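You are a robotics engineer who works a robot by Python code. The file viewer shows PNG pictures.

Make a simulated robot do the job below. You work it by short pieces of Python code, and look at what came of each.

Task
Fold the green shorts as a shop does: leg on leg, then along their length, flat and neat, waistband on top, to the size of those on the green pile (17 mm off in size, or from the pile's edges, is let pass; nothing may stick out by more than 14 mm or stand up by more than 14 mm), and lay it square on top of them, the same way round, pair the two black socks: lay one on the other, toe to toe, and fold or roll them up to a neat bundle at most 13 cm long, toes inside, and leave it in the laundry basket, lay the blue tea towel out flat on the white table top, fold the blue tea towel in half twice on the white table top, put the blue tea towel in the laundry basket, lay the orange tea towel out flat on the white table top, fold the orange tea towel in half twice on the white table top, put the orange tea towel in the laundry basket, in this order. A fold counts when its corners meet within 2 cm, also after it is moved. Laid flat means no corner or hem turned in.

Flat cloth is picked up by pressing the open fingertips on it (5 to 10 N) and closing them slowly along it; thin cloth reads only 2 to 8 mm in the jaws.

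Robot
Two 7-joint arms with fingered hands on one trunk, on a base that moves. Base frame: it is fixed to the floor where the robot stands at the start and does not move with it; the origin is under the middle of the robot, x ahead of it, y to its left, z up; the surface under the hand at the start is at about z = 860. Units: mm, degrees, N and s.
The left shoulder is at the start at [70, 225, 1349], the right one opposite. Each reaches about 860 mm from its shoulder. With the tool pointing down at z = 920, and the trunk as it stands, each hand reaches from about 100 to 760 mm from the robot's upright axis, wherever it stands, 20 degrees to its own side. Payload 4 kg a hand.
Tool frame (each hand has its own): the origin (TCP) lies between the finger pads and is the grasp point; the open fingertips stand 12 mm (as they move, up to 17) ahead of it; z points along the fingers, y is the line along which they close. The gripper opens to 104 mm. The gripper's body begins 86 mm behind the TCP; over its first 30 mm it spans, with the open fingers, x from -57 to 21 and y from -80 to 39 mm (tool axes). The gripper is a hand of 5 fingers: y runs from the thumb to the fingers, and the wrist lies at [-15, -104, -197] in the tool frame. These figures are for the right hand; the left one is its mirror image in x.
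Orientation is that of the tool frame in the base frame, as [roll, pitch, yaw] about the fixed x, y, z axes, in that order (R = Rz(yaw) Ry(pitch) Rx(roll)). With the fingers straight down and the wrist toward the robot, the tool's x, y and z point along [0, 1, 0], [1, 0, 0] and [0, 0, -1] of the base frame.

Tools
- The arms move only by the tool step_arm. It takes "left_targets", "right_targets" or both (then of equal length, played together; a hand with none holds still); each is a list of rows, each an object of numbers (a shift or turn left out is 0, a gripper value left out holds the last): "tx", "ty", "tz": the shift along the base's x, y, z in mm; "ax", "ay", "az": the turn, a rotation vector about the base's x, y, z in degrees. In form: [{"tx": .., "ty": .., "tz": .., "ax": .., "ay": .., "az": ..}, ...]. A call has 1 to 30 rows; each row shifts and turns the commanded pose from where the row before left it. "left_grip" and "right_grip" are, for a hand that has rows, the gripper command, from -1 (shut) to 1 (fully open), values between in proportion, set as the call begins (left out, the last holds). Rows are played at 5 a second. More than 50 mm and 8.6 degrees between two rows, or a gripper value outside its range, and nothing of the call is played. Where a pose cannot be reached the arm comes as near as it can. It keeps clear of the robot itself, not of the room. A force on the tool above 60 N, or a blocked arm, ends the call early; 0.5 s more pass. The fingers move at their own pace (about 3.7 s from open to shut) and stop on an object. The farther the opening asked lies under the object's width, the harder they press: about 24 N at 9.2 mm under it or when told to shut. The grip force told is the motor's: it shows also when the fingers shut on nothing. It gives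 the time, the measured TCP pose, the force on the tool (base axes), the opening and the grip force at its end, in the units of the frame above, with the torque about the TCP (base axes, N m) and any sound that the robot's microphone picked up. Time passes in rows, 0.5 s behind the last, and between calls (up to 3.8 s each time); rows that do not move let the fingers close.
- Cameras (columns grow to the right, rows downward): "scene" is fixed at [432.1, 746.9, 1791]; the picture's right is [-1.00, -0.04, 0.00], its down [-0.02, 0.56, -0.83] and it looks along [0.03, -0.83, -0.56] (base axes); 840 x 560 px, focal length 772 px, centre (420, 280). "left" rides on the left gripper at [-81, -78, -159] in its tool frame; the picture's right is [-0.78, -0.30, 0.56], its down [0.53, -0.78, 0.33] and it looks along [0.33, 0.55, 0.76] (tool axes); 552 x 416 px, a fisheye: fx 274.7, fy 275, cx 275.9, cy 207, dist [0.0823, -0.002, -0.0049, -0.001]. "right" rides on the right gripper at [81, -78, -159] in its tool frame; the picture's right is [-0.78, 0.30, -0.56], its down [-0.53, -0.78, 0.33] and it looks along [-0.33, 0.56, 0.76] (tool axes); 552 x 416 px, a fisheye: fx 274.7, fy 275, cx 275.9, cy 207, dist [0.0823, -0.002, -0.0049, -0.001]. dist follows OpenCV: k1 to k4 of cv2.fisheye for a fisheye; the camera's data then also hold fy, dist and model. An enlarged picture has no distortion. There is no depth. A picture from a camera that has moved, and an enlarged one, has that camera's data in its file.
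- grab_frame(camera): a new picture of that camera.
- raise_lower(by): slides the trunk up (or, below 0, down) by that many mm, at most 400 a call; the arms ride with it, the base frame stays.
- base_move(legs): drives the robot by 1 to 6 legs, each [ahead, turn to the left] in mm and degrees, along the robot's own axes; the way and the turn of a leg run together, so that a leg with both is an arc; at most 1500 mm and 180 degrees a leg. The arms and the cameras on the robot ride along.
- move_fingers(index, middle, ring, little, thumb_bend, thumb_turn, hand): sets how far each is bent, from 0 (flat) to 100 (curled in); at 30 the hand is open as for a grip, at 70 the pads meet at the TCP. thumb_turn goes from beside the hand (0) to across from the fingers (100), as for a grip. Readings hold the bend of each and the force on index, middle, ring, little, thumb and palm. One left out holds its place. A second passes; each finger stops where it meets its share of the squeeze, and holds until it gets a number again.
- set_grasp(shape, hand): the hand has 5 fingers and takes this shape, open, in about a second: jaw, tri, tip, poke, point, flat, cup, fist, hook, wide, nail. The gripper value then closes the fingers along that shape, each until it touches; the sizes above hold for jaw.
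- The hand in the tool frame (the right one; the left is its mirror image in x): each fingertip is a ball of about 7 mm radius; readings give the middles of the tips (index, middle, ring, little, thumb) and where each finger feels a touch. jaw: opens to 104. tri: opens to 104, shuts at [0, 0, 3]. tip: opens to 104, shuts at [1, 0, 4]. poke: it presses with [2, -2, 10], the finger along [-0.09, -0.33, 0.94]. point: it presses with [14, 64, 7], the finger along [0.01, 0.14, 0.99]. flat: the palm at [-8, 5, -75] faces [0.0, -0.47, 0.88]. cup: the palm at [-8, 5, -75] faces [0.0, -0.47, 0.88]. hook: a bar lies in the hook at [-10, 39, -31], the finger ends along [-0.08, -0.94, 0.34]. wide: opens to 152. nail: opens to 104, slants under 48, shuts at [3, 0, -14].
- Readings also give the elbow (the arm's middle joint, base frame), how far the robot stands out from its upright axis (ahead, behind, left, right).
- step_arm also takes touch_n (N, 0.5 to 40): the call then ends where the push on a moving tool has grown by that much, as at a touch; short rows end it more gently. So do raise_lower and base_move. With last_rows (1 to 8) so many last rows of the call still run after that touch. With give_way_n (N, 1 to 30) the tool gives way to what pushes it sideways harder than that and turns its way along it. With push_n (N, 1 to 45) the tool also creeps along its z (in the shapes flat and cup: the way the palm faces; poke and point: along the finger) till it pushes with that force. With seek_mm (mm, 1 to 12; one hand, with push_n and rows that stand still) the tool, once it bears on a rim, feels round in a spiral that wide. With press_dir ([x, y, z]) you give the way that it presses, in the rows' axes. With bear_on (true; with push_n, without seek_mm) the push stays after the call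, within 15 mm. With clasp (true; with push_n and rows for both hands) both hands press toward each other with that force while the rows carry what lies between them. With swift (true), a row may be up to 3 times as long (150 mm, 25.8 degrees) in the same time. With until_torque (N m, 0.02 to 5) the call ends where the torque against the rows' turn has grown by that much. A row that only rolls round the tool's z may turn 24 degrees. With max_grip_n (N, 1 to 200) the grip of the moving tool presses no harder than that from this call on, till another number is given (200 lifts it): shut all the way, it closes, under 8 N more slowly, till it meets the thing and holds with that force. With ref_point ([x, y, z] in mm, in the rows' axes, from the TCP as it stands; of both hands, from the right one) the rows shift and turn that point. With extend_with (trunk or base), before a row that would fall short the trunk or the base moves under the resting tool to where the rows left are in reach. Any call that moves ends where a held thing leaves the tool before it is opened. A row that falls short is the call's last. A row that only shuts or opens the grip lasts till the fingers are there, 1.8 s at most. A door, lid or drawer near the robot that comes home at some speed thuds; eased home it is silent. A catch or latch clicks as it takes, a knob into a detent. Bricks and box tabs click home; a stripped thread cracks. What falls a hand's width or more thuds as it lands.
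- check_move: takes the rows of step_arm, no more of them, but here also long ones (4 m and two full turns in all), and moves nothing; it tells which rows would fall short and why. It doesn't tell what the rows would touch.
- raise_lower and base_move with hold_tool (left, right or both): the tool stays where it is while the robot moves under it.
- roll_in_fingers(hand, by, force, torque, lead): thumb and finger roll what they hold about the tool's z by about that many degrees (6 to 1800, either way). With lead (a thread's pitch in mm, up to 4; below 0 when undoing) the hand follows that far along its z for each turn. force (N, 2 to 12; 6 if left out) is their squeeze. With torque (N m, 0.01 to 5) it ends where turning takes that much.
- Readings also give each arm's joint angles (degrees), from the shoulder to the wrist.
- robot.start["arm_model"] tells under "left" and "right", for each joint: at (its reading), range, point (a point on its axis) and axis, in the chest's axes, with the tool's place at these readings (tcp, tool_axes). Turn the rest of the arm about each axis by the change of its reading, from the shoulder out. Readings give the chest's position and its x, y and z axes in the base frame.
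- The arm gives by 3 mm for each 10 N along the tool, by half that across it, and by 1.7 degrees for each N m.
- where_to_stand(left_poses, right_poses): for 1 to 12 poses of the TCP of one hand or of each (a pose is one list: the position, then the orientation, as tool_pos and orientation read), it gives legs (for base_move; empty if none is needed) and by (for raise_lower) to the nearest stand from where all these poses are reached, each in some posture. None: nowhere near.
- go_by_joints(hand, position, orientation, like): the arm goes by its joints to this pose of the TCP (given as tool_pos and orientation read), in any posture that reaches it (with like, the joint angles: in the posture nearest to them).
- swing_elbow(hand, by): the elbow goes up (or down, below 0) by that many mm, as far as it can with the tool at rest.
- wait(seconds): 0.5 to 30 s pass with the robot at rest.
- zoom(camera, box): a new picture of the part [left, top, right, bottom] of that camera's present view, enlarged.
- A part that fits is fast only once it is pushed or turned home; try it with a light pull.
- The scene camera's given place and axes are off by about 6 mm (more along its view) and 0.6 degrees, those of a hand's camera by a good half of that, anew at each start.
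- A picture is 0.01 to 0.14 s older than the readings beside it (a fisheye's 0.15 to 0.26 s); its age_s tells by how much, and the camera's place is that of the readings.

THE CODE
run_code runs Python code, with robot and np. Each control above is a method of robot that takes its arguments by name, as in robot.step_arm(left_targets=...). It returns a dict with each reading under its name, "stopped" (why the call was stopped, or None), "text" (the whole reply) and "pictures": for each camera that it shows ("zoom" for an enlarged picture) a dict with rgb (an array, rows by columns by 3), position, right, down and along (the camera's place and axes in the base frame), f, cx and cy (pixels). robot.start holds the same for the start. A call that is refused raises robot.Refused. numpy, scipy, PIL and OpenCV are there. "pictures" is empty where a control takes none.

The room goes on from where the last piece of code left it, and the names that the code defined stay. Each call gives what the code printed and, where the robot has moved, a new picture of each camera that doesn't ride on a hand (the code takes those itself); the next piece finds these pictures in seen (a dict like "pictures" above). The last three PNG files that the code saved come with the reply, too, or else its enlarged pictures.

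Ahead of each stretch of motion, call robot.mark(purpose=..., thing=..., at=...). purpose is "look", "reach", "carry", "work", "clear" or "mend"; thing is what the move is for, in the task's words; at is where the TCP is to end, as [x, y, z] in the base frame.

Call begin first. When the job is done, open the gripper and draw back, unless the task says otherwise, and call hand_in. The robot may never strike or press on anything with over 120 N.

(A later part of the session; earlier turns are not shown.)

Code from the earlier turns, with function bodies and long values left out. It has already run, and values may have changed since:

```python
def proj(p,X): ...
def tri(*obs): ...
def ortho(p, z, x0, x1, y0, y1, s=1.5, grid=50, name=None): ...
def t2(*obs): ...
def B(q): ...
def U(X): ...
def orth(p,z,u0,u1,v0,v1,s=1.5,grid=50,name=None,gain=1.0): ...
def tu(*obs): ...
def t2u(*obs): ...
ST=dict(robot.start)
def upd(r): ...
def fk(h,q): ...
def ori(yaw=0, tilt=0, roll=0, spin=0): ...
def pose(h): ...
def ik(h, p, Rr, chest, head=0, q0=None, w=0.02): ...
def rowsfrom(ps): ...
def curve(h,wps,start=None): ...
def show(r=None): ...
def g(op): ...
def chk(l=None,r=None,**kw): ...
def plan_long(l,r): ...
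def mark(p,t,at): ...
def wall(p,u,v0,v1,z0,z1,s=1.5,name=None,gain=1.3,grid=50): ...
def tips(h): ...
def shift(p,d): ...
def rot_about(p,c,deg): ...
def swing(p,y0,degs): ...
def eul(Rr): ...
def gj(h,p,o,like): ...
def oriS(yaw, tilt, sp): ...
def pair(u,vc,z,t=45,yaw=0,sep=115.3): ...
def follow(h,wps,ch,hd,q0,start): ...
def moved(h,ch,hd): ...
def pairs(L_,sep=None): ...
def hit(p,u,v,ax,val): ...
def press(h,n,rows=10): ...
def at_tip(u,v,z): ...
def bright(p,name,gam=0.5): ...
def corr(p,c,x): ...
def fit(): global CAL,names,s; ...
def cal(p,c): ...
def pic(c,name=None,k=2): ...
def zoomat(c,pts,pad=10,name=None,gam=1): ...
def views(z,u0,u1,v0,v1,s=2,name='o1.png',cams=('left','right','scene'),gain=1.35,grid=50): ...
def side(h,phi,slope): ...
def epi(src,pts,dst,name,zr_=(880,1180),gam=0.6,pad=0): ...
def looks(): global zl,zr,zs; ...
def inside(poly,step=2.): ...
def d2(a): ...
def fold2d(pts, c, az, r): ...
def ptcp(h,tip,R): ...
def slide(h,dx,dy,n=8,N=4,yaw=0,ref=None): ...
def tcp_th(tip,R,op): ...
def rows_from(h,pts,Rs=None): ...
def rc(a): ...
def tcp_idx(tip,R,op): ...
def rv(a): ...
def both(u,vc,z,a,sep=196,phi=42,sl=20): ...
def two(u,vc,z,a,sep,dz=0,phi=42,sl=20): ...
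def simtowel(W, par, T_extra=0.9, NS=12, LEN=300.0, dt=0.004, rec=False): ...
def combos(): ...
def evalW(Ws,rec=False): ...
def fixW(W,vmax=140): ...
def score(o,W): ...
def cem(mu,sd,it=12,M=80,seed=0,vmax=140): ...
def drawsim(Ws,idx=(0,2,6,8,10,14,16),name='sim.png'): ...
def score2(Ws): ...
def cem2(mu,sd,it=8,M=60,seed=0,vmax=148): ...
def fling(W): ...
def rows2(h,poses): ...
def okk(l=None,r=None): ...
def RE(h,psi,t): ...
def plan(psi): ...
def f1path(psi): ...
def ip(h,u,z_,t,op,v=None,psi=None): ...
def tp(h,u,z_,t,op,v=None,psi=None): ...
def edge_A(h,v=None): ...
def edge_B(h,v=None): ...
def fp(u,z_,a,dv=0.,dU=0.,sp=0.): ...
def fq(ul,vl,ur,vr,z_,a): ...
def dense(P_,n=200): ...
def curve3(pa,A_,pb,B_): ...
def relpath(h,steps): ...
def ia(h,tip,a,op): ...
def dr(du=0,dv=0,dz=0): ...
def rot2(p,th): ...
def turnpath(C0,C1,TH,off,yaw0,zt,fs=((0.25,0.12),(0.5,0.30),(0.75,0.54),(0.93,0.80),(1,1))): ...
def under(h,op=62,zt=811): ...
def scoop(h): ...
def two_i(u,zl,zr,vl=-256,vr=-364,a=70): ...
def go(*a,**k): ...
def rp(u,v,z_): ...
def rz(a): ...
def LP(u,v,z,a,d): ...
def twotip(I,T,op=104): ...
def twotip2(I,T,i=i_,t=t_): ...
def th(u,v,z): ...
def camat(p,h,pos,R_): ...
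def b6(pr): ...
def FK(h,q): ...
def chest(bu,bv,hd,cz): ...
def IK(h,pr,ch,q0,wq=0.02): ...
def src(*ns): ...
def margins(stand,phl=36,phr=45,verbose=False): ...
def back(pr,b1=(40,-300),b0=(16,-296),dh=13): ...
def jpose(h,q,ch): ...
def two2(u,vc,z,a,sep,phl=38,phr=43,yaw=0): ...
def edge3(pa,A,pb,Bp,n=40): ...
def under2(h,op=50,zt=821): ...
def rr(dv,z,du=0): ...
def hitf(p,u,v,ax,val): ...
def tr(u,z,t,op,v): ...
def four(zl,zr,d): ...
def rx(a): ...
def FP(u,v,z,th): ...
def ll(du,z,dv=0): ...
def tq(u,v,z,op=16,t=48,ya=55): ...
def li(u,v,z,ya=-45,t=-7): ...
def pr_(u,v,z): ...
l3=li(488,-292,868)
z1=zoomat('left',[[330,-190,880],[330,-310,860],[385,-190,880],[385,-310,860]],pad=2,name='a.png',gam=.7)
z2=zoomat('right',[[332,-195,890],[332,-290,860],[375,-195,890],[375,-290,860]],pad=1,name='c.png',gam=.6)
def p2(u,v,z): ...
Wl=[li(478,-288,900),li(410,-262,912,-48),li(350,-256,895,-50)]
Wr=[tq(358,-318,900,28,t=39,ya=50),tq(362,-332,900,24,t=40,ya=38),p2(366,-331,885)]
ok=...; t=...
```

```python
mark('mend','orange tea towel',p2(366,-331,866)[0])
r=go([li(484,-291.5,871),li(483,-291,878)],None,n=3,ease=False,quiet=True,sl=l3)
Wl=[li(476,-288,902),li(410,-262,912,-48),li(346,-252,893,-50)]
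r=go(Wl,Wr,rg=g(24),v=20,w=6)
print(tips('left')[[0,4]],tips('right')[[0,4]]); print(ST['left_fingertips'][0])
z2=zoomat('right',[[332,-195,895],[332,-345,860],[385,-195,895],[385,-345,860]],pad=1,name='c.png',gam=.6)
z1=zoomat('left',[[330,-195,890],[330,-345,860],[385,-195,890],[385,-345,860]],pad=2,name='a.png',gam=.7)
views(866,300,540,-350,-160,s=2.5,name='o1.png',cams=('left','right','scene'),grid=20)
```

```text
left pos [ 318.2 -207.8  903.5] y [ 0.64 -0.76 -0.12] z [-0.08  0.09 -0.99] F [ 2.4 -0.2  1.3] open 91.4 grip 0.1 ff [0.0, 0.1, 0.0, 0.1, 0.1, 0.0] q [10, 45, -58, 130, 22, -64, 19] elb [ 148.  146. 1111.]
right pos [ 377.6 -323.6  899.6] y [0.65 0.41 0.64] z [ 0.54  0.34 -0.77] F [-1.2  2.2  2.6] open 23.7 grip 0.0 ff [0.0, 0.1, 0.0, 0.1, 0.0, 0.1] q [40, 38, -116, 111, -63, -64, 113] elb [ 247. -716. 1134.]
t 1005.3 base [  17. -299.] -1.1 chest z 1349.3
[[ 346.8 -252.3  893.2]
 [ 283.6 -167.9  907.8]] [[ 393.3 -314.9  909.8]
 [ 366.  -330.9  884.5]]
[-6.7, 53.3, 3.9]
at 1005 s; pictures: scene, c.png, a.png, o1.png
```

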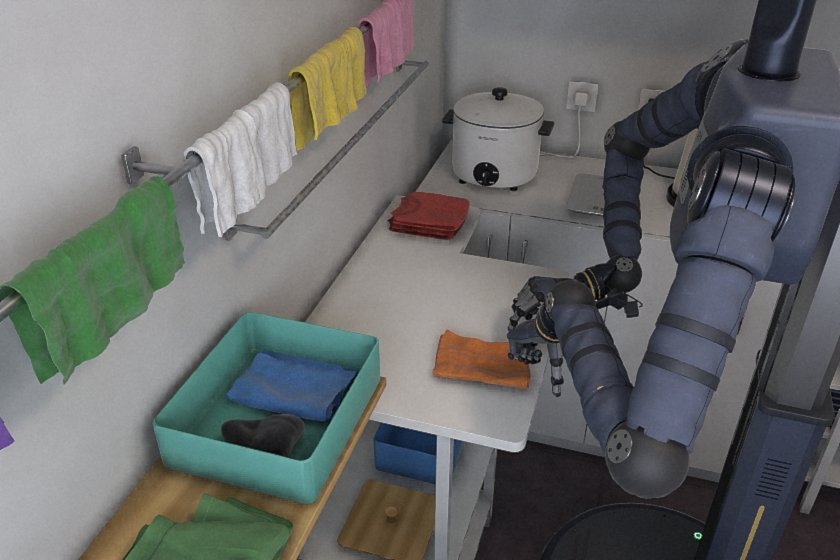

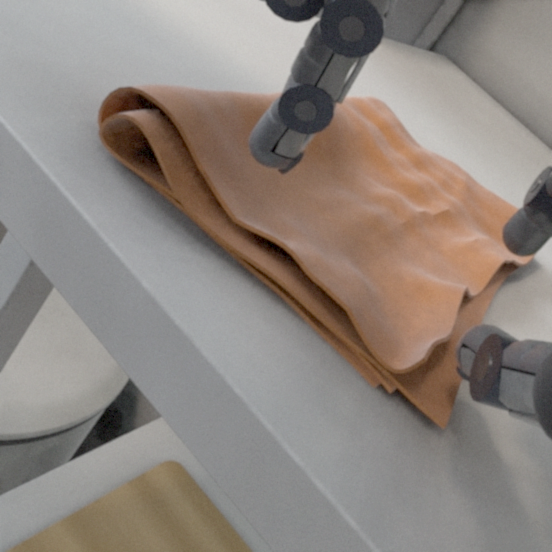

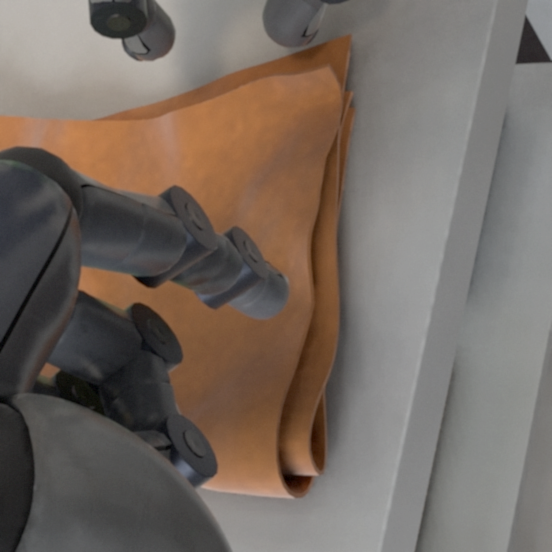

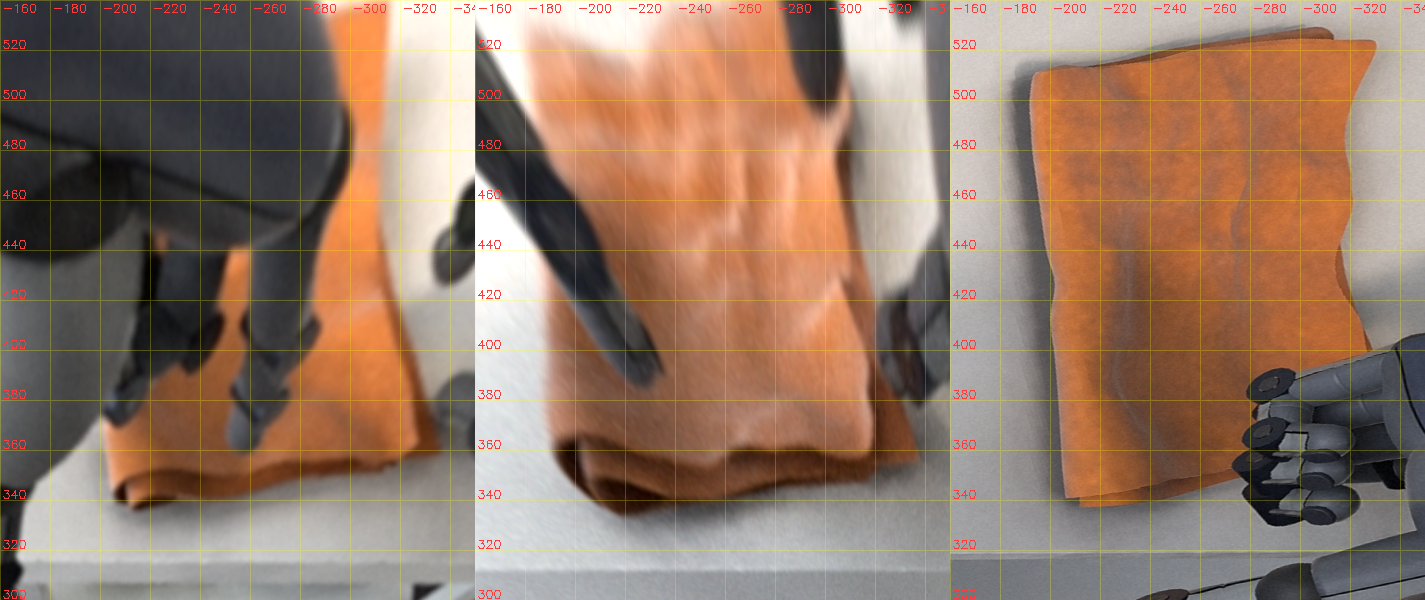

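```python
z2=zoomat('right',[[345,-290,885],[345,-340,860],[380,-290,885],[380,-340,860]],pad=1,name='c.png',gam=.6)
z1=zoomat('left',[[345,-290,885],[345,-340,860],[385,-290,885],[385,-340,860]],pad=1,name='a.png',gam=.7)
z7=zoomat('left',[[332,-205,885],[332,-285,860],[365,-205,885],[365,-285,860]],pad=1,name='b.png',gam=.7)
```

```text
at 1005 s; pictures: c.png, a.png, b.png
```

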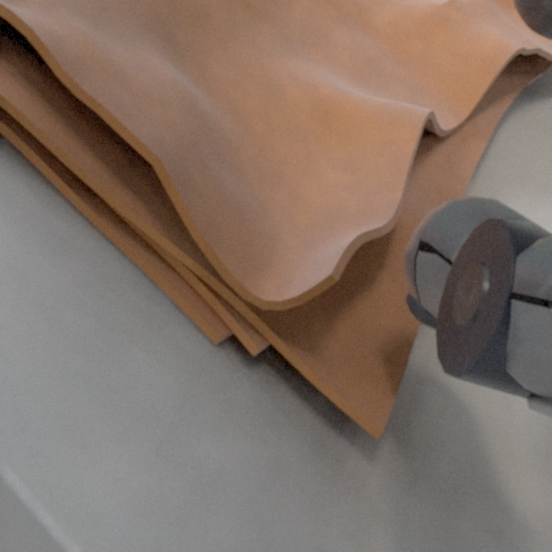

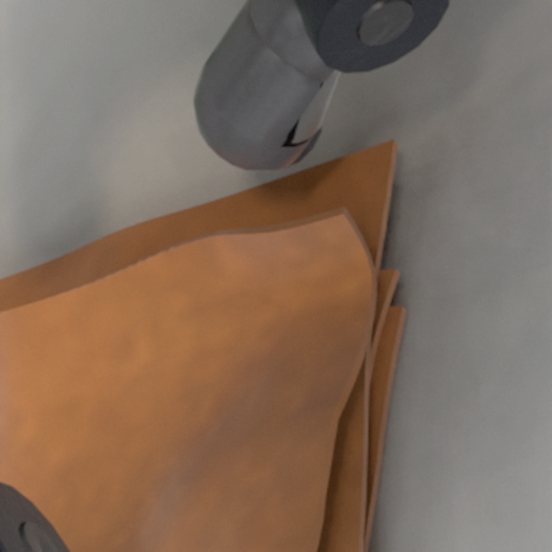

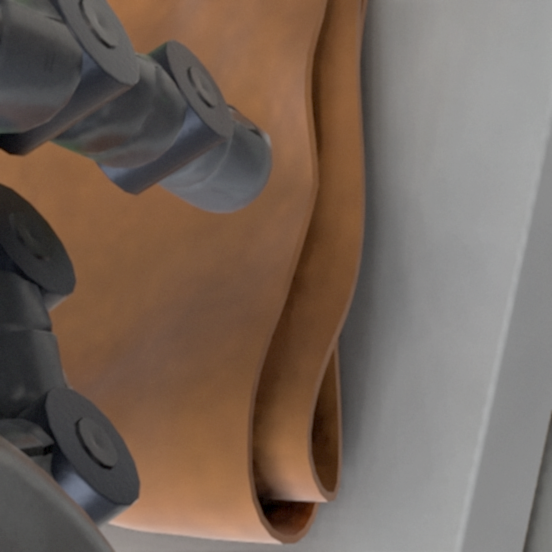

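```python
o=four(z1,z2,dict(top=((346,209),(336,277)),second=((395,141),(378,437)),third=((399,271),(254,355)),bottom=((405,308),(217,343))))
print('strip second',[hitf(z7,*uv,2,z).tolist() for uv,z in (((347,320),867),((361,250),865),((364,170),865),((361,80),865))])
print('strip top',[hitf(z7,*uv,2,z).tolist() for uv,z in (((277,320),876),((302,250),872),((317,180),871),((310,80),873))])
```

```text
top [ 355.4 -321.8  876.5] [0.9, 0.9]
second [ 358.9 -337.6  864. ] [0.6, 0.6]
third [ 355.2 -320.5  861.9] [0.6, 0.6]
bottom [ 354.3 -316.3  860. ] [0.6, 0.6]
{'to-se': 20.4, 'to-th': 14.7, 'to-bo': 17.4, 'se-th': 17.6, 'se-bo': 22.2, 'th-bo': 4.7}
strip second [[338.5, -236.9, 867.0], [339.9, -247.4, 865.0], [342.4, -259.1, 865.0], [346.2, -272.6, 865.0]]
strip top [[344.2, -234.3, 876.0], [345.3, -245.1, 872.0], [346.1, -255.6, 871.0], [349.8, -269.7, 873.0]]
at 1005 s; pictures: none, as the robot has not moved
```

```python
ft=np.array(ST['left_fingertips']); il=ft[0]
f0=ST['left_ft_force'][2]; f1=ST['right_ft_force'][2]
l1=li(343.5,-253,867,-50); q1=p2(363.5,-333.5,865)
mark('mend','orange tea towel',p2(363,-323,865)[0])
r=go([li(342,-253,880,-50),l1],[p2(363.5,-333.5,876),q1],v=6,quiet=True)
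print(tips('left')[[0]],tips('right')[[4]],ST['left_ft_force'][2]-f0,ST['right_ft_force'][2]-f1,ST['right_grasp_force'])
z2=zoomat('right',[[335,-235,890],[335,-345,860],[385,-235,890],[385,-345,860]],pad=1,name='d.png',gam=.6)
q2=p2(362.5,-323,865.3)
if ST['right_ft_force'][2]-f1>1.5 and ST['left_ft_force'][2]-f0>1.5:
    r=go(None,[q2],n=5,quiet=True,sr=q1); print(tips('left')[[0]],tips('right')[[4]],U(ST['right_ft_force']).round(1))
z2=zoomat('right',[[335,-235,890],[335,-345,860],[385,-235,890],[385,-345,860]],pad=1,name='c.png',gam=.6)
z1=zoomat('left',[[335,-205,890],[335,-340,860],[385,-205,890],[385,-340,860]],pad=1,name='a.png',gam=.7)
```

```text
[[ 342.4 -251.6  868.8]] [[ 365.4 -332.7  869.3]] 3.2 5.1 0.1
[[ 342.5 -252.   868.7]] [[ 364.  -324.   867.8]] [ 0.6  0.9 11.5]
at 1008 s; pictures: scene, d.png, c.png, a.png
```

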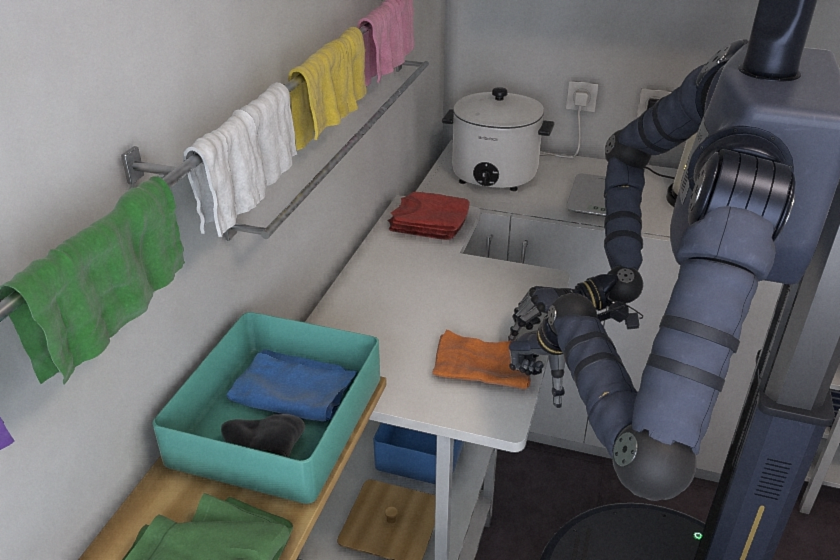

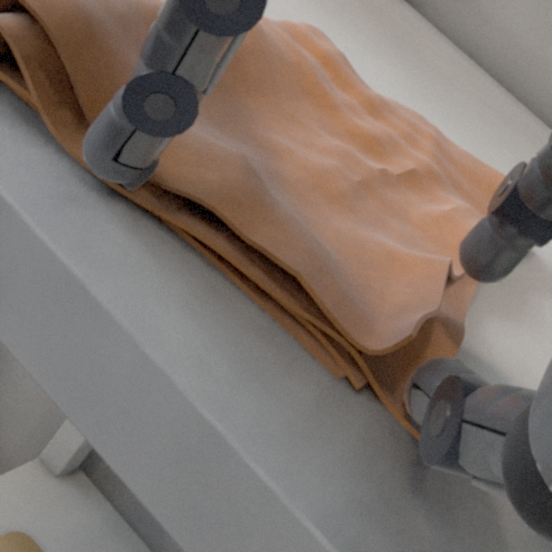

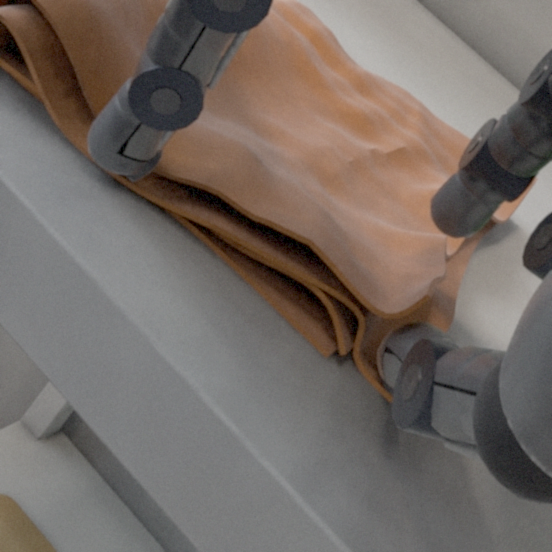

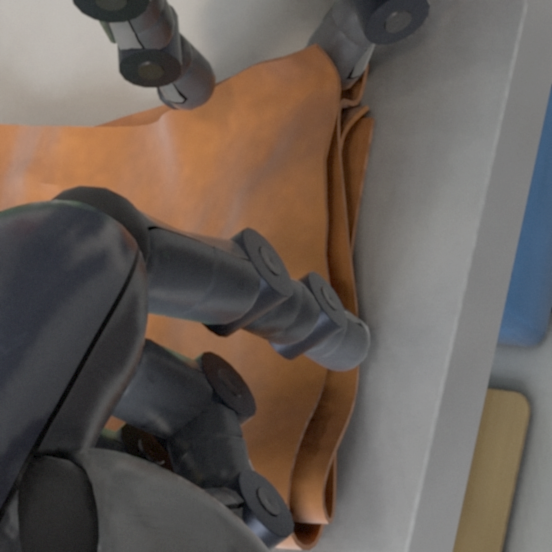

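```python
q3=p2(361.5,-316.5,866.5)
r=go(None,[p2(362.5,-323.5,871),p2(362,-321,873),p2(361.5,-316.5,873),q3],v=2.5,quiet=True,sr=q2,ease=False)
print(tips('left')[[0]],tips('right')[[4]],U(ST['right_ft_force']).round(1))
z2=zoomat('right',[[335,-235,890],[335,-340,860],[385,-235,890],[385,-340,860]],pad=1,name='c.png',gam=.6)
z1=zoomat('left',[[335,-265,890],[335,-340,860],[385,-265,890],[385,-340,860]],pad=1,name='a.png',gam=.7)
```

```text
[[ 342.4 -251.9  868.7]] [[ 362.  -315.6  869.5]] [-1.5  1.7  7.7]
at 1011 s; pictures: scene, c.png, a.png
```

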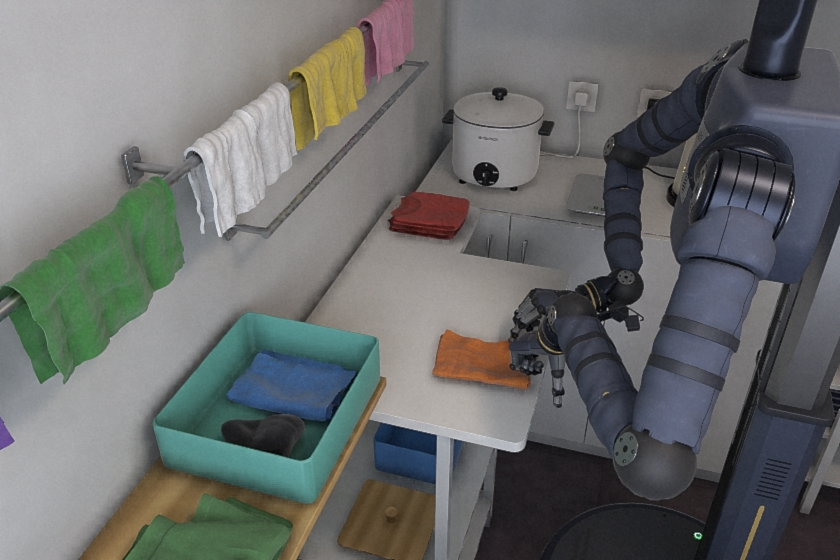

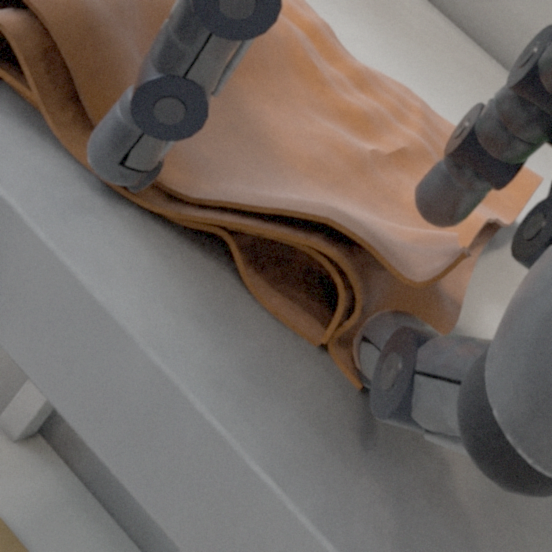

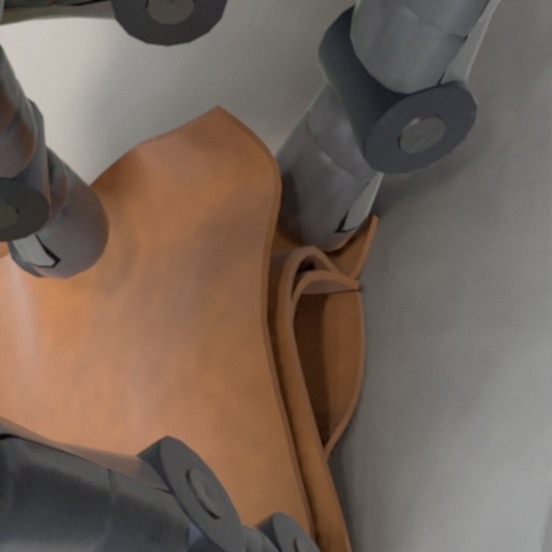

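```python
q4=p2(375,-331.5,865.5)
r=go(None,[p2(364,-326,865.5),p2(366,-333,865.5),q4],v=4,quiet=True,sr=q3)
print(tips('left')[[0]],tips('right')[[4]],U(ST['right_ft_force']).round(1))
z2=zoomat('right',[[335,-245,890],[335,-340,860],[400,-245,890],[400,-340,860]],pad=1,name='c.png',gam=.6)
z1=zoomat('left',[[335,-265,890],[335,-340,860],[400,-265,890],[400,-340,860]],pad=1,name='a.png',gam=.7)
views(866,300,540,-350,-160,s=2.5,name='o1.png',cams=('scene',),grid=20)
```

```text
[[ 343.5 -251.8  868.3]] [[ 373.1 -331.7  868.5]] [-2.9  2.3 13.4]
at 1013 s; pictures: scene, c.png, a.png, o1.png
```

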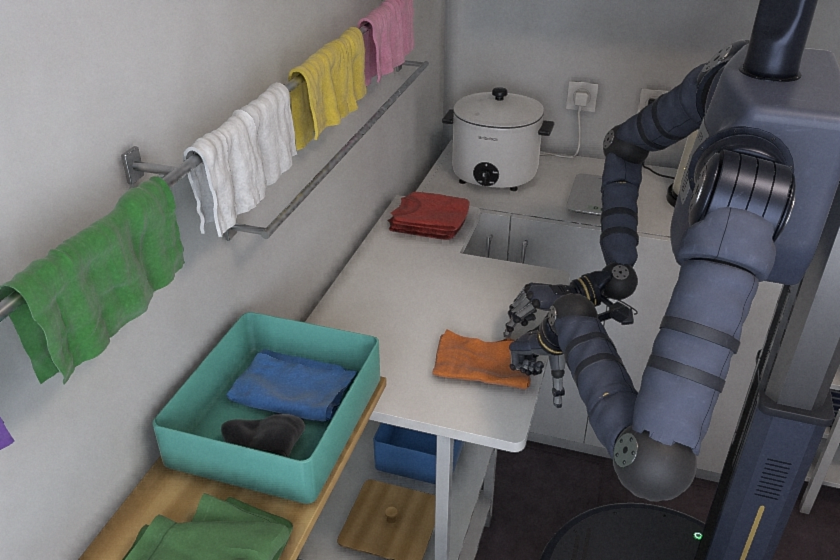

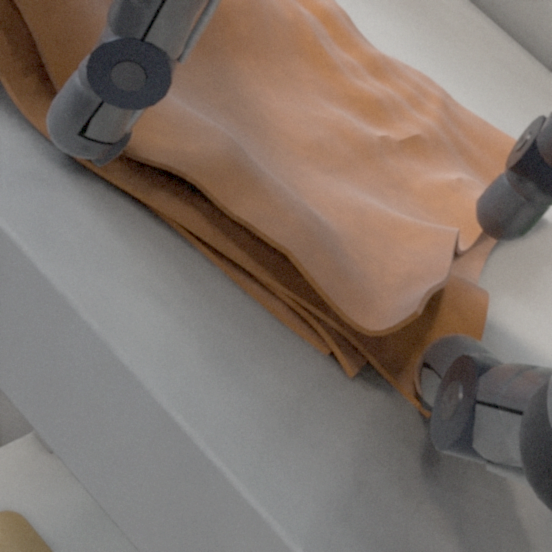

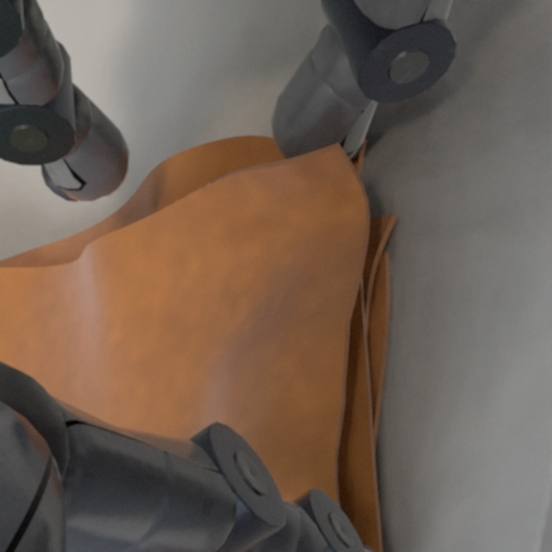

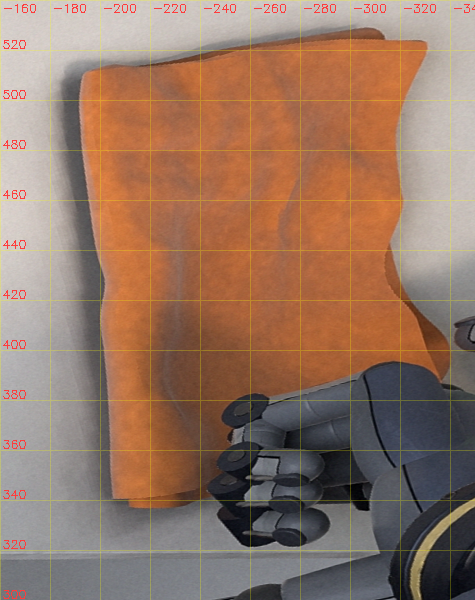

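```python
o=four(z1,z2,dict(top=((340,145),(425,305)),second=((366,143),(428,415)),third=((397,216),(352,377)),bottom=((389,256),(328,353))))
print('second hem at third edge',tu((z1,370,217),(z2,368,360)))
print([hitf(z2,*uv,2,864.5).tolist() for uv in ((368,360),(335,330),(300,302))])
print('top bend',[hitf(z2,375,332,2,z).tolist() for z in (868,871,874)])
```

```text
top [ 356.4 -320.6  883. ] [1.5, 1.5]
second [ 369.3 -333.8  860.9] [0.9, 0.9]
third [ 358.4 -319.1  861.6] [0.8, 0.8]
bottom [ 358.7 -312.4  861.1] [1.0, 1.0]
{'to-se': 28.8, 'to-th': 21.5, 'to-bo': 23.5, 'se-th': 18.3, 'se-bo': 23.9, 'th-bo': 6.7}
second hem at third edge (array([ 362.7, -318.5,  863.6]), [1.1, 1.1])
[[363.1, -319.1, 864.5], [362.2, -310.5, 864.5], [360.2, -302.0, 864.5]]
top bend [[366.3, -316.1, 868.0], [360.9, -317.0, 871.0], [355.5, -317.9, 874.0]]
at 1013 s; pictures: none, as the robot has not moved
```

```python
q5=p2(385,-327,866)
r=go(None,[q5],n=4,quiet=True,sr=q4); print(tips('right')[[4]],U(ST['right_ft_force']).round(1))
z2=zoomat('right',[[345,-285,890],[345,-340,860],[400,-285,890],[400,-340,860]],pad=1,name='d.png',gam=.6)
t4=tips('right')[4]
r=go(None,[p2(t4[0],t4[1]-0.5,872),p2(t4[0]-3,t4[1]-2,884),p2(366,-324,896),p2(358,-318,896)],v=7,quiet=True,sr=q5)
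print(tips('left')[[0]],tips('right')[[4]])
z2=zoomat('right',[[345,-285,890],[345,-340,860],[400,-285,890],[400,-340,860]],pad=1,name='c.png',gam=.6)
z1=zoomat('left',[[345,-285,890],[345,-340,860],[400,-285,890],[400,-340,860]],pad=1,name='a.png',gam=.7)
```

```text
[[ 383.3 -328.3  869.2]] [-2.2 -0.3 14. ]
[[ 342.8 -251.7  868.2]] [[ 358.  -318.   894.3]]
at 1016 s; pictures: scene, d.png, c.png, a.png
```

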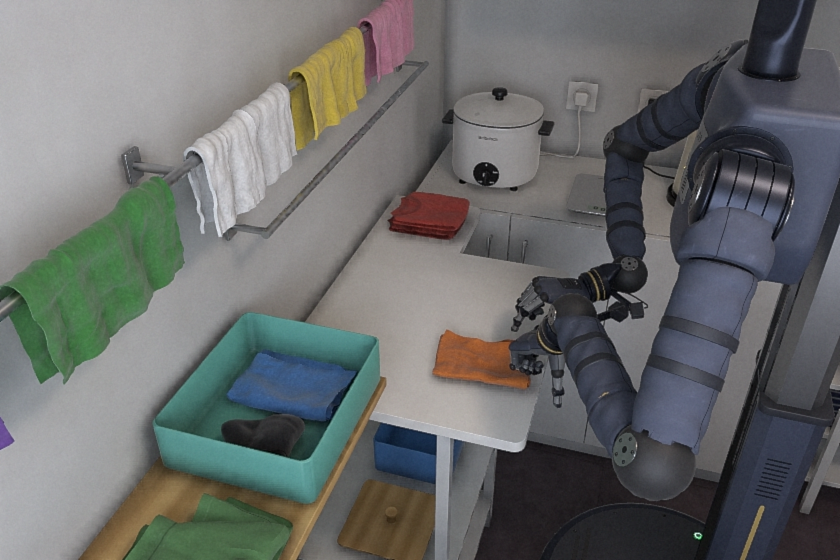

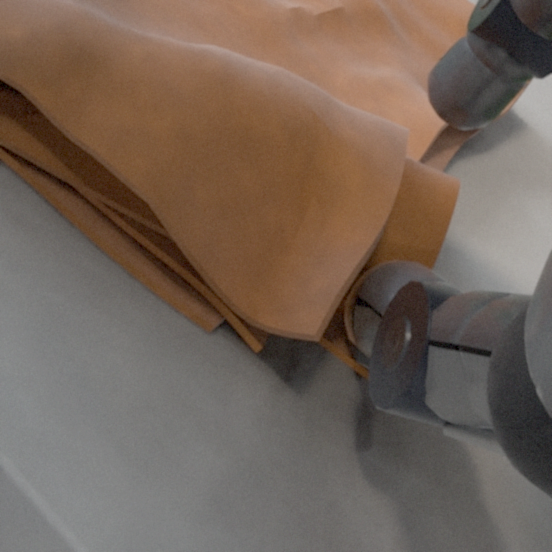

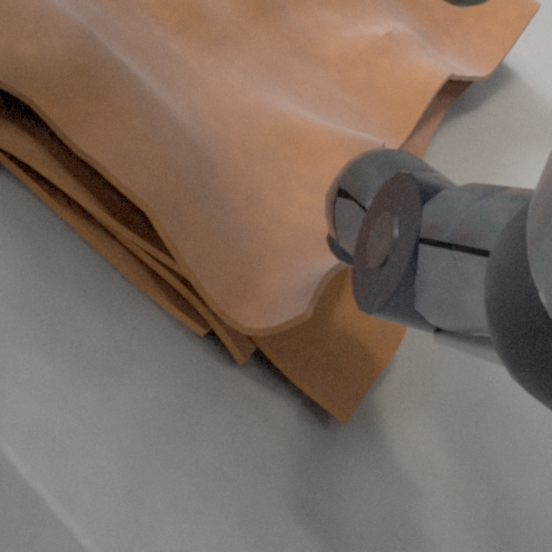

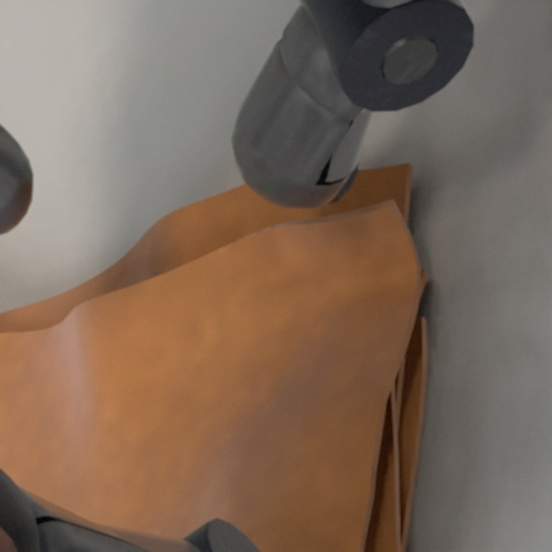

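```python
o=four(z1,z2,dict(top=((393,201),(308,313)),second=((411,164),(345,421)),third=((430,276),(241,363)),bottom=((424,318),(201,335))))
print('second edge',tu((z1,300,180),(z2,395,352)))
print('third edge',[hitf(z2,258,345,2,z).tolist() for z in (862,863.5)])
def p3(u,v,z): return tq(u,v,z,24,t=42,ya=50)
W=[p3(364,-342,893),p3(369,-351,876),p3(369,-349,868),p3(367,-335,868),p3(366,-332,880),p3(363,-312,880),p3(363,-312,866)]
ok,t=okk(None,W); print(ok,t[:300] if not ok else '')
```

```text
top [ 355.  -321.5  877.1] [0.5, 0.5]
second [ 364.4 -335.3  863.7] [0.3, 0.3]
third [ 358.3 -319.   861.7] [0.6, 0.6]
bottom [ 357.5 -312.5  861.1] [0.1, 0.1]
{'to-se': 21.4, 'to-th': 15.9, 'to-bo': 18.5, 'se-th': 17.5, 'se-bo': 24.0, 'th-bo': 6.6}
second edge (array([ 383.8, -334.3,  864.8]), [0.7, 0.7])
third edge [[364.5, -319.1, 862.0], [362.4, -319.2, 863.5]]
True
at 1016 s; pictures: scene
```

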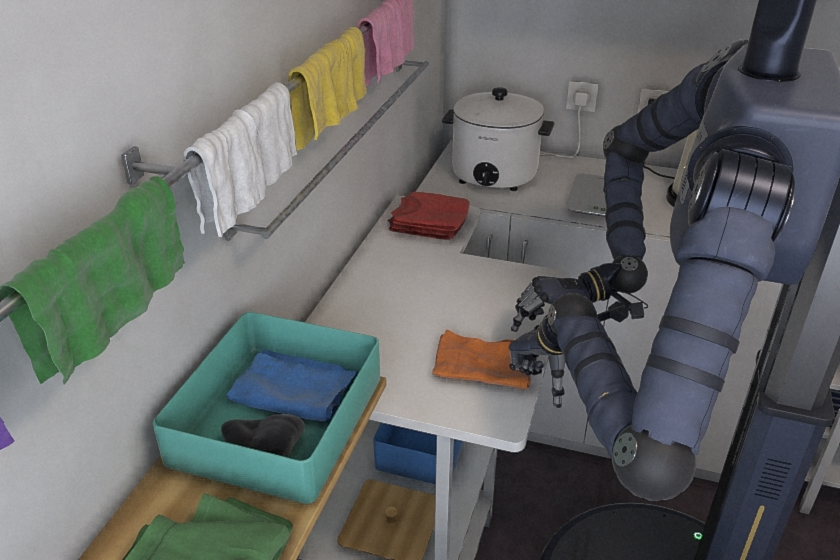

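```python
mark('mend','orange tea towel',p3(364,-312,867)[0])
W=[p3(364,-340,894),p3(371,-351,880),p3(371.5,-349,868.3)]
r=go(None,W,v=12,w=5,quiet=True); print(tips('right')[[4]],U(ST['right_ft_force']).round(1))
r=go(None,[p3(370.5,-335,868.3),p3(370,-332.5,872),p3(369.5,-330,882)],v=4,quiet=True); print(tips('right')[[4]],U(ST['right_ft_force']).round(1))
z2=zoomat('right',[[340,-255,895],[345,-340,860],[400,-255,895],[400,-340,860]],pad=1,name='c.png',gam=.6)
z1=zoomat('left',[[345,-275,895],[345,-340,860],[400,-275,895],[400,-340,860]],pad=1,name='a.png',gam=.7)
```

```text
[[ 370.7 -348.2  868.5]] [0.2 2.4 5.7]
[[ 369.1 -330.2  879.4]] [0.3 2.4 2.5]
at 1021 s; pictures: scene, c.png, a.png
```

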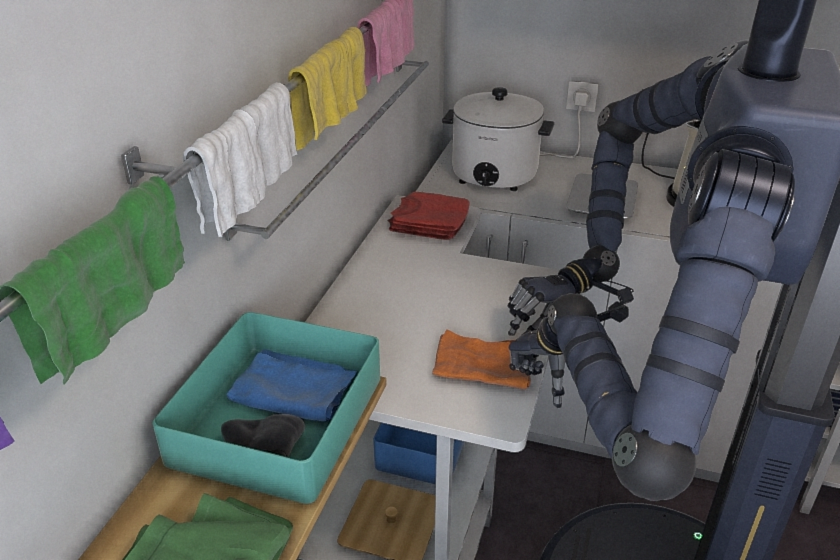

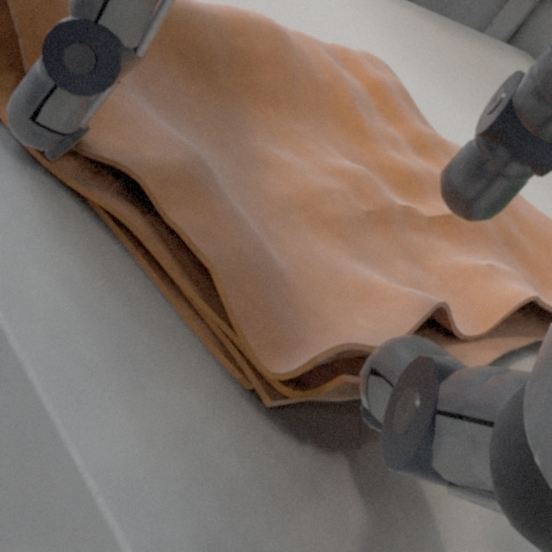

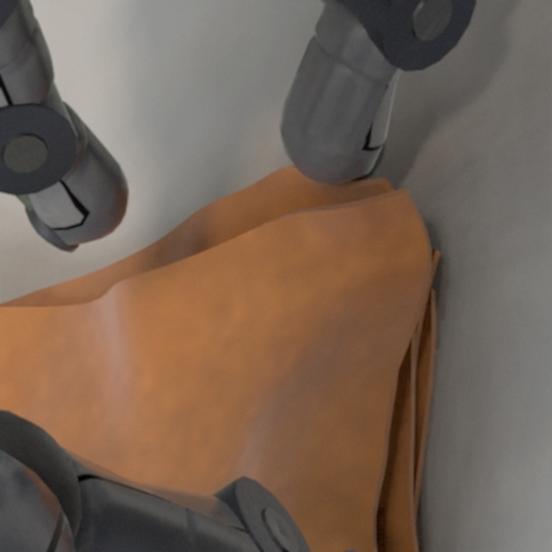

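```python
r=go(None,[p3(367.5,-321,882),p3(365.5,-313,880)],v=4,quiet=True); print(tips('right')[[4]],U(ST['right_ft_force']).round(1))
z2=zoomat('right',[[340,-250,895],[345,-335,860],[400,-250,895],[400,-335,860]],pad=1,name='c.png',gam=.6)
z1=zoomat('left',[[345,-265,895],[345,-335,860],[400,-265,895],[400,-335,860]],pad=1,name='a.png',gam=.7)
```

```text
[[ 365.  -313.5  878.7]] [0.6 2.4 3. ]
at 1022 s; pictures: scene, c.png, a.png
```

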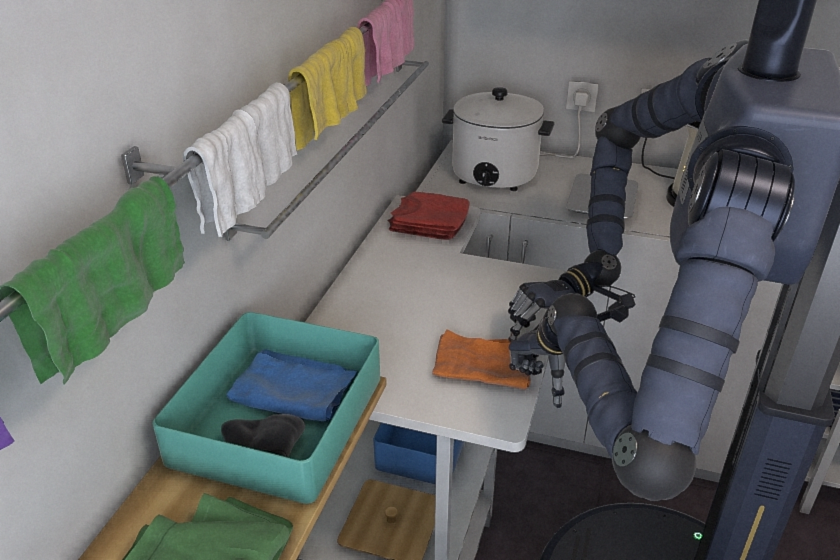

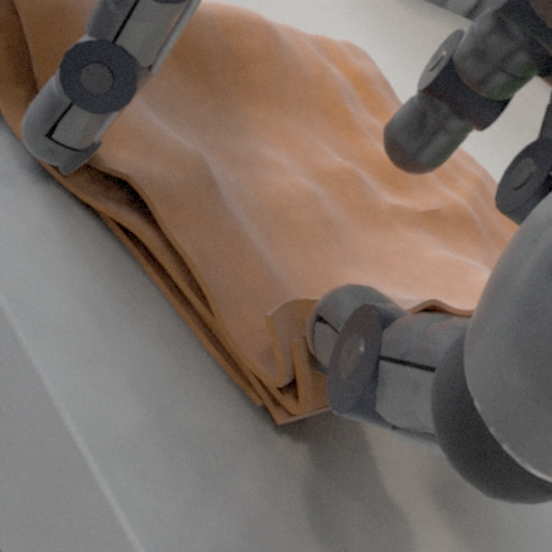

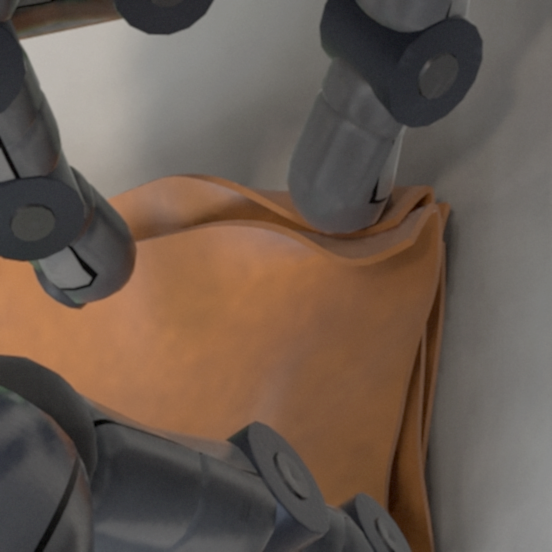

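```python
r=go(None,[p3(368,-322,883),p3(370,-338,885),p3(370,-341,872)],v=7,quiet=True); print(tips('right')[[4]],U(ST['right_ft_force']).round(1))
z2=zoomat('right',[[345,-280,895],[345,-340,860],[400,-280,895],[400,-340,860]],pad=1,name='c.png',gam=.6)
z1=zoomat('left',[[345,-280,895],[345,-340,860],[400,-280,895],[400,-340,860]],pad=1,name='a.png',gam=.7)
```

```text
[[ 369.2 -341.6  870.4]] [0.7 1.9 2.4]
at 1024 s; pictures: scene, c.png, a.png
```

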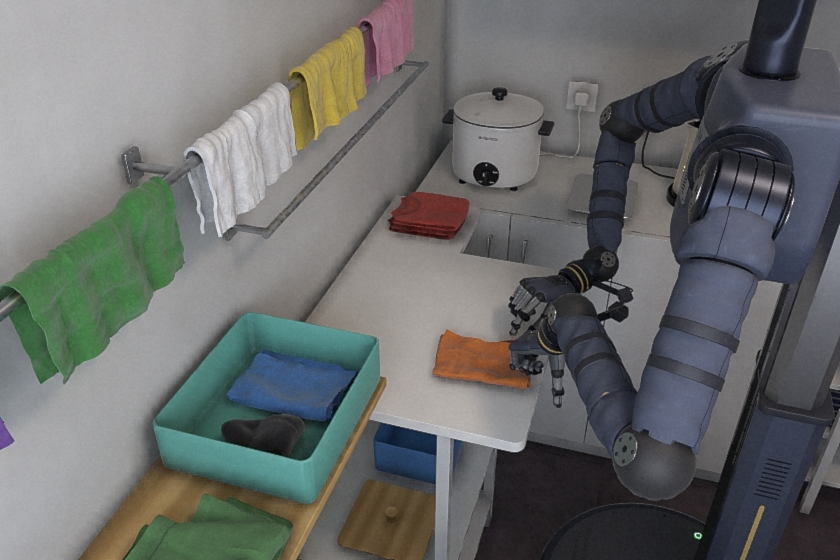

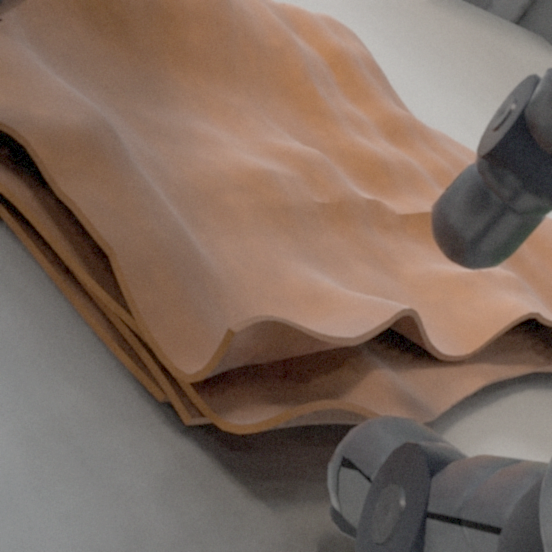

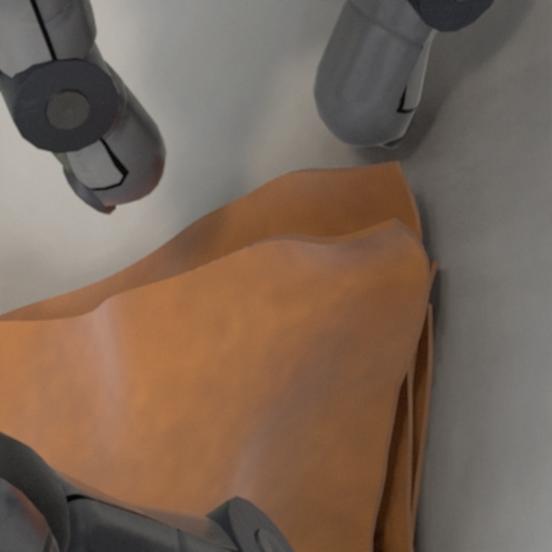

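```python
o=four(z1,z2,dict(top=((393,219),(232,330)),second=((399,162),(272,425)),third=((437,262),(187,424)),bottom=((430,305),(160,399))))
for a,b in (((350,167),(330,407)),((370,165),(305,411)),((290,172),(425,423)),((320,168),(380,415))): print(tu((z1,*a),(z2,*b)))
```

```text
top [ 356.7 -318.9  874.2] [1.0, 1.0]
second [ 361.2 -330.4  869.2] [1.9, 1.9]
third [ 359.4 -320.5  858.8] [0.7, 0.7]
bottom [ 360.1 -314.4  857.1] [0.8, 0.8]
{'to-se': 13.3, 'to-th': 15.7, 'to-bo': 18.0, 'se-th': 14.5, 'se-bo': 20.1, 'th-bo': 6.4}
(array([ 370. , -330. ,  871.3]), [0.7, 0.7])
(array([ 366. , -329.9,  870.8]), [1.2, 1.2])
(array([ 386.2, -333.4,  870.2]), [2.1, 2.1])
(array([ 377.8, -331.9,  870.9]), [0.8, 0.8])
at 1024 s; pictures: none, as the robot has not moved
```

```python
r=go(None,[p3(370,-338,868.8),p3(369.5,-329,869)],v=4,quiet=True); print(tips('right')[[4]],U(ST['right_ft_force']).round(1))
z2=zoomat('right',[[345,-280,895],[345,-340,860],[400,-280,895],[400,-340,860]],pad=1,name='d.png',gam=.6)
r=go(None,[p3(369,-326,873),p3(367,-313,873.5)],v=4,quiet=True); print(tips('right')[[4]],U(ST['right_ft_force']).round(1))
z2=zoomat('right',[[340,-250,895],[345,-335,860],[400,-250,895],[400,-335,860]],pad=1,name='c.png',gam=.6)
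z1=zoomat('left',[[345,-265,895],[345,-335,860],[400,-265,895],[400,-335,860]],pad=1,name='a.png',gam=.7)
```

```text
[[ 369.4 -328.9  868.6]] [0.3 1.6 2.4]
[[ 367.1 -313.6  872.5]] [0.  2.6 2.5]
at 1027 s; pictures: scene, d.png, c.png, a.png
```

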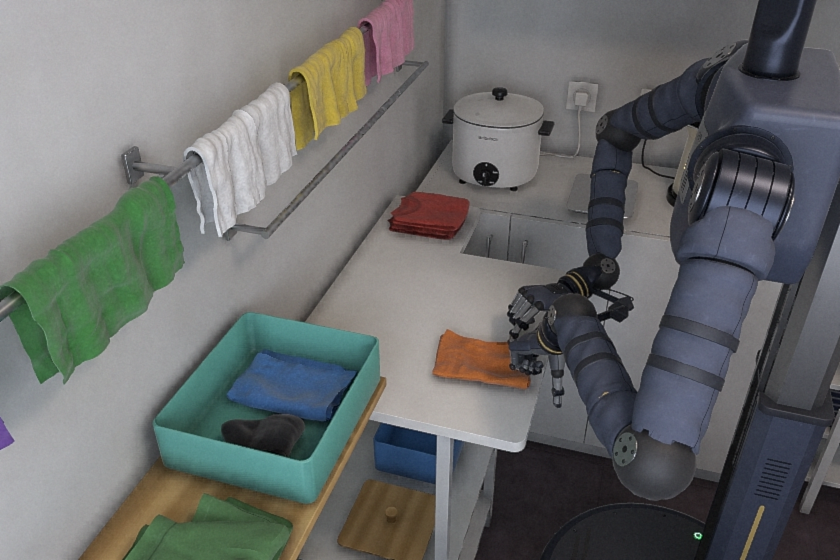

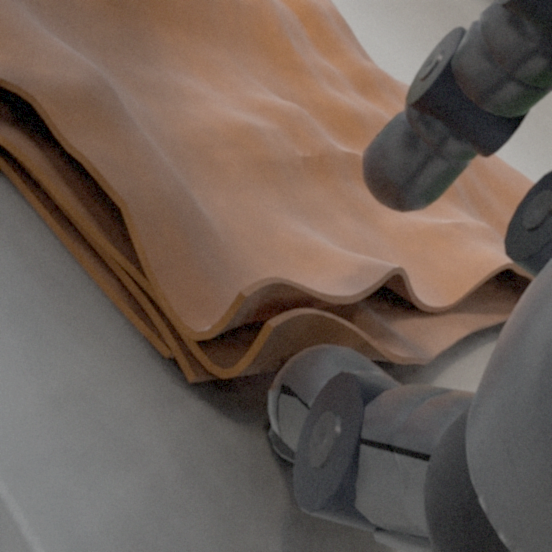

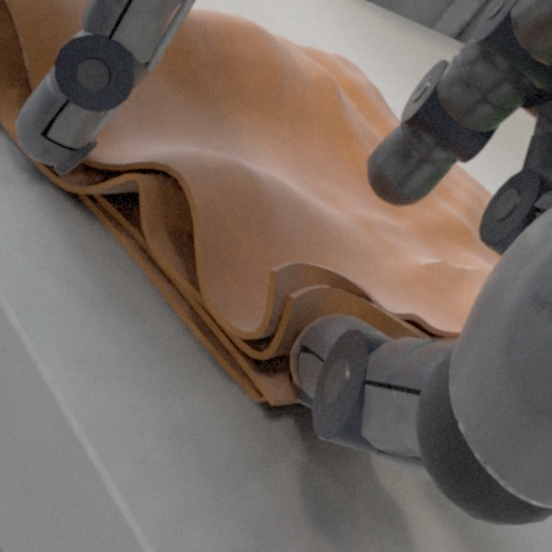

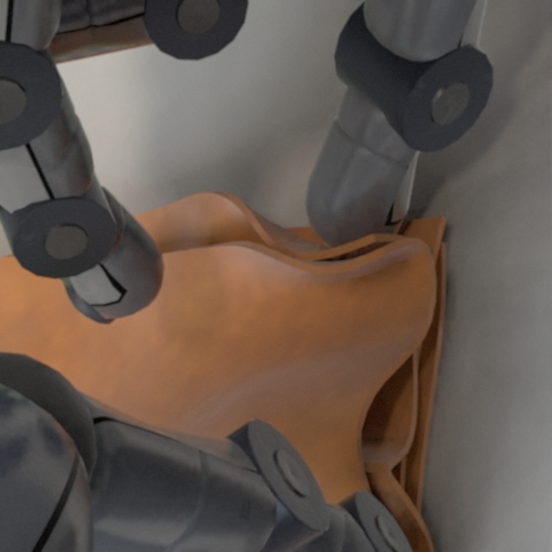

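```python
c3,e=tu((z1,444,217),(z2,272,405)); print(c3,e,'edge',hitf(z2,298,403,2,862),hitf(z1,410,220,2,862))
print('bottom',tu((z1,445,245),(z2,256,401)))
f1=ST['right_ft_force'][2]
q6=p3(367,-312.5,866)
r=go(None,[q6],n=4,quiet=True); print(tips('right')[[4]],ST['right_ft_force'][2]-f1,tips('left')[[0]])
z2=zoomat('right',[[335,-230,895],[345,-335,860],[400,-230,895],[400,-335,860]],pad=1,name='c.png',gam=.6)
z1=zoomat('left',[[335,-200,895],[345,-335,860],[400,-200,895],[400,-335,860]],pad=1,name='a.png',gam=.7)
```

```text
[ 356.6 -314.8  863.7] [0.3, 0.3] edge [ 366.9 -314.1  862. ] [ 364.  -315.3  862. ]
bottom (array([ 357.4, -311.6,  861. ]), [0.5, 0.5])
[[ 369.  -310.7  868.8]] 2.9000000000000004 [[ 342.7 -251.7  868.2]]
at 1028 s; pictures: scene, c.png, a.png
```

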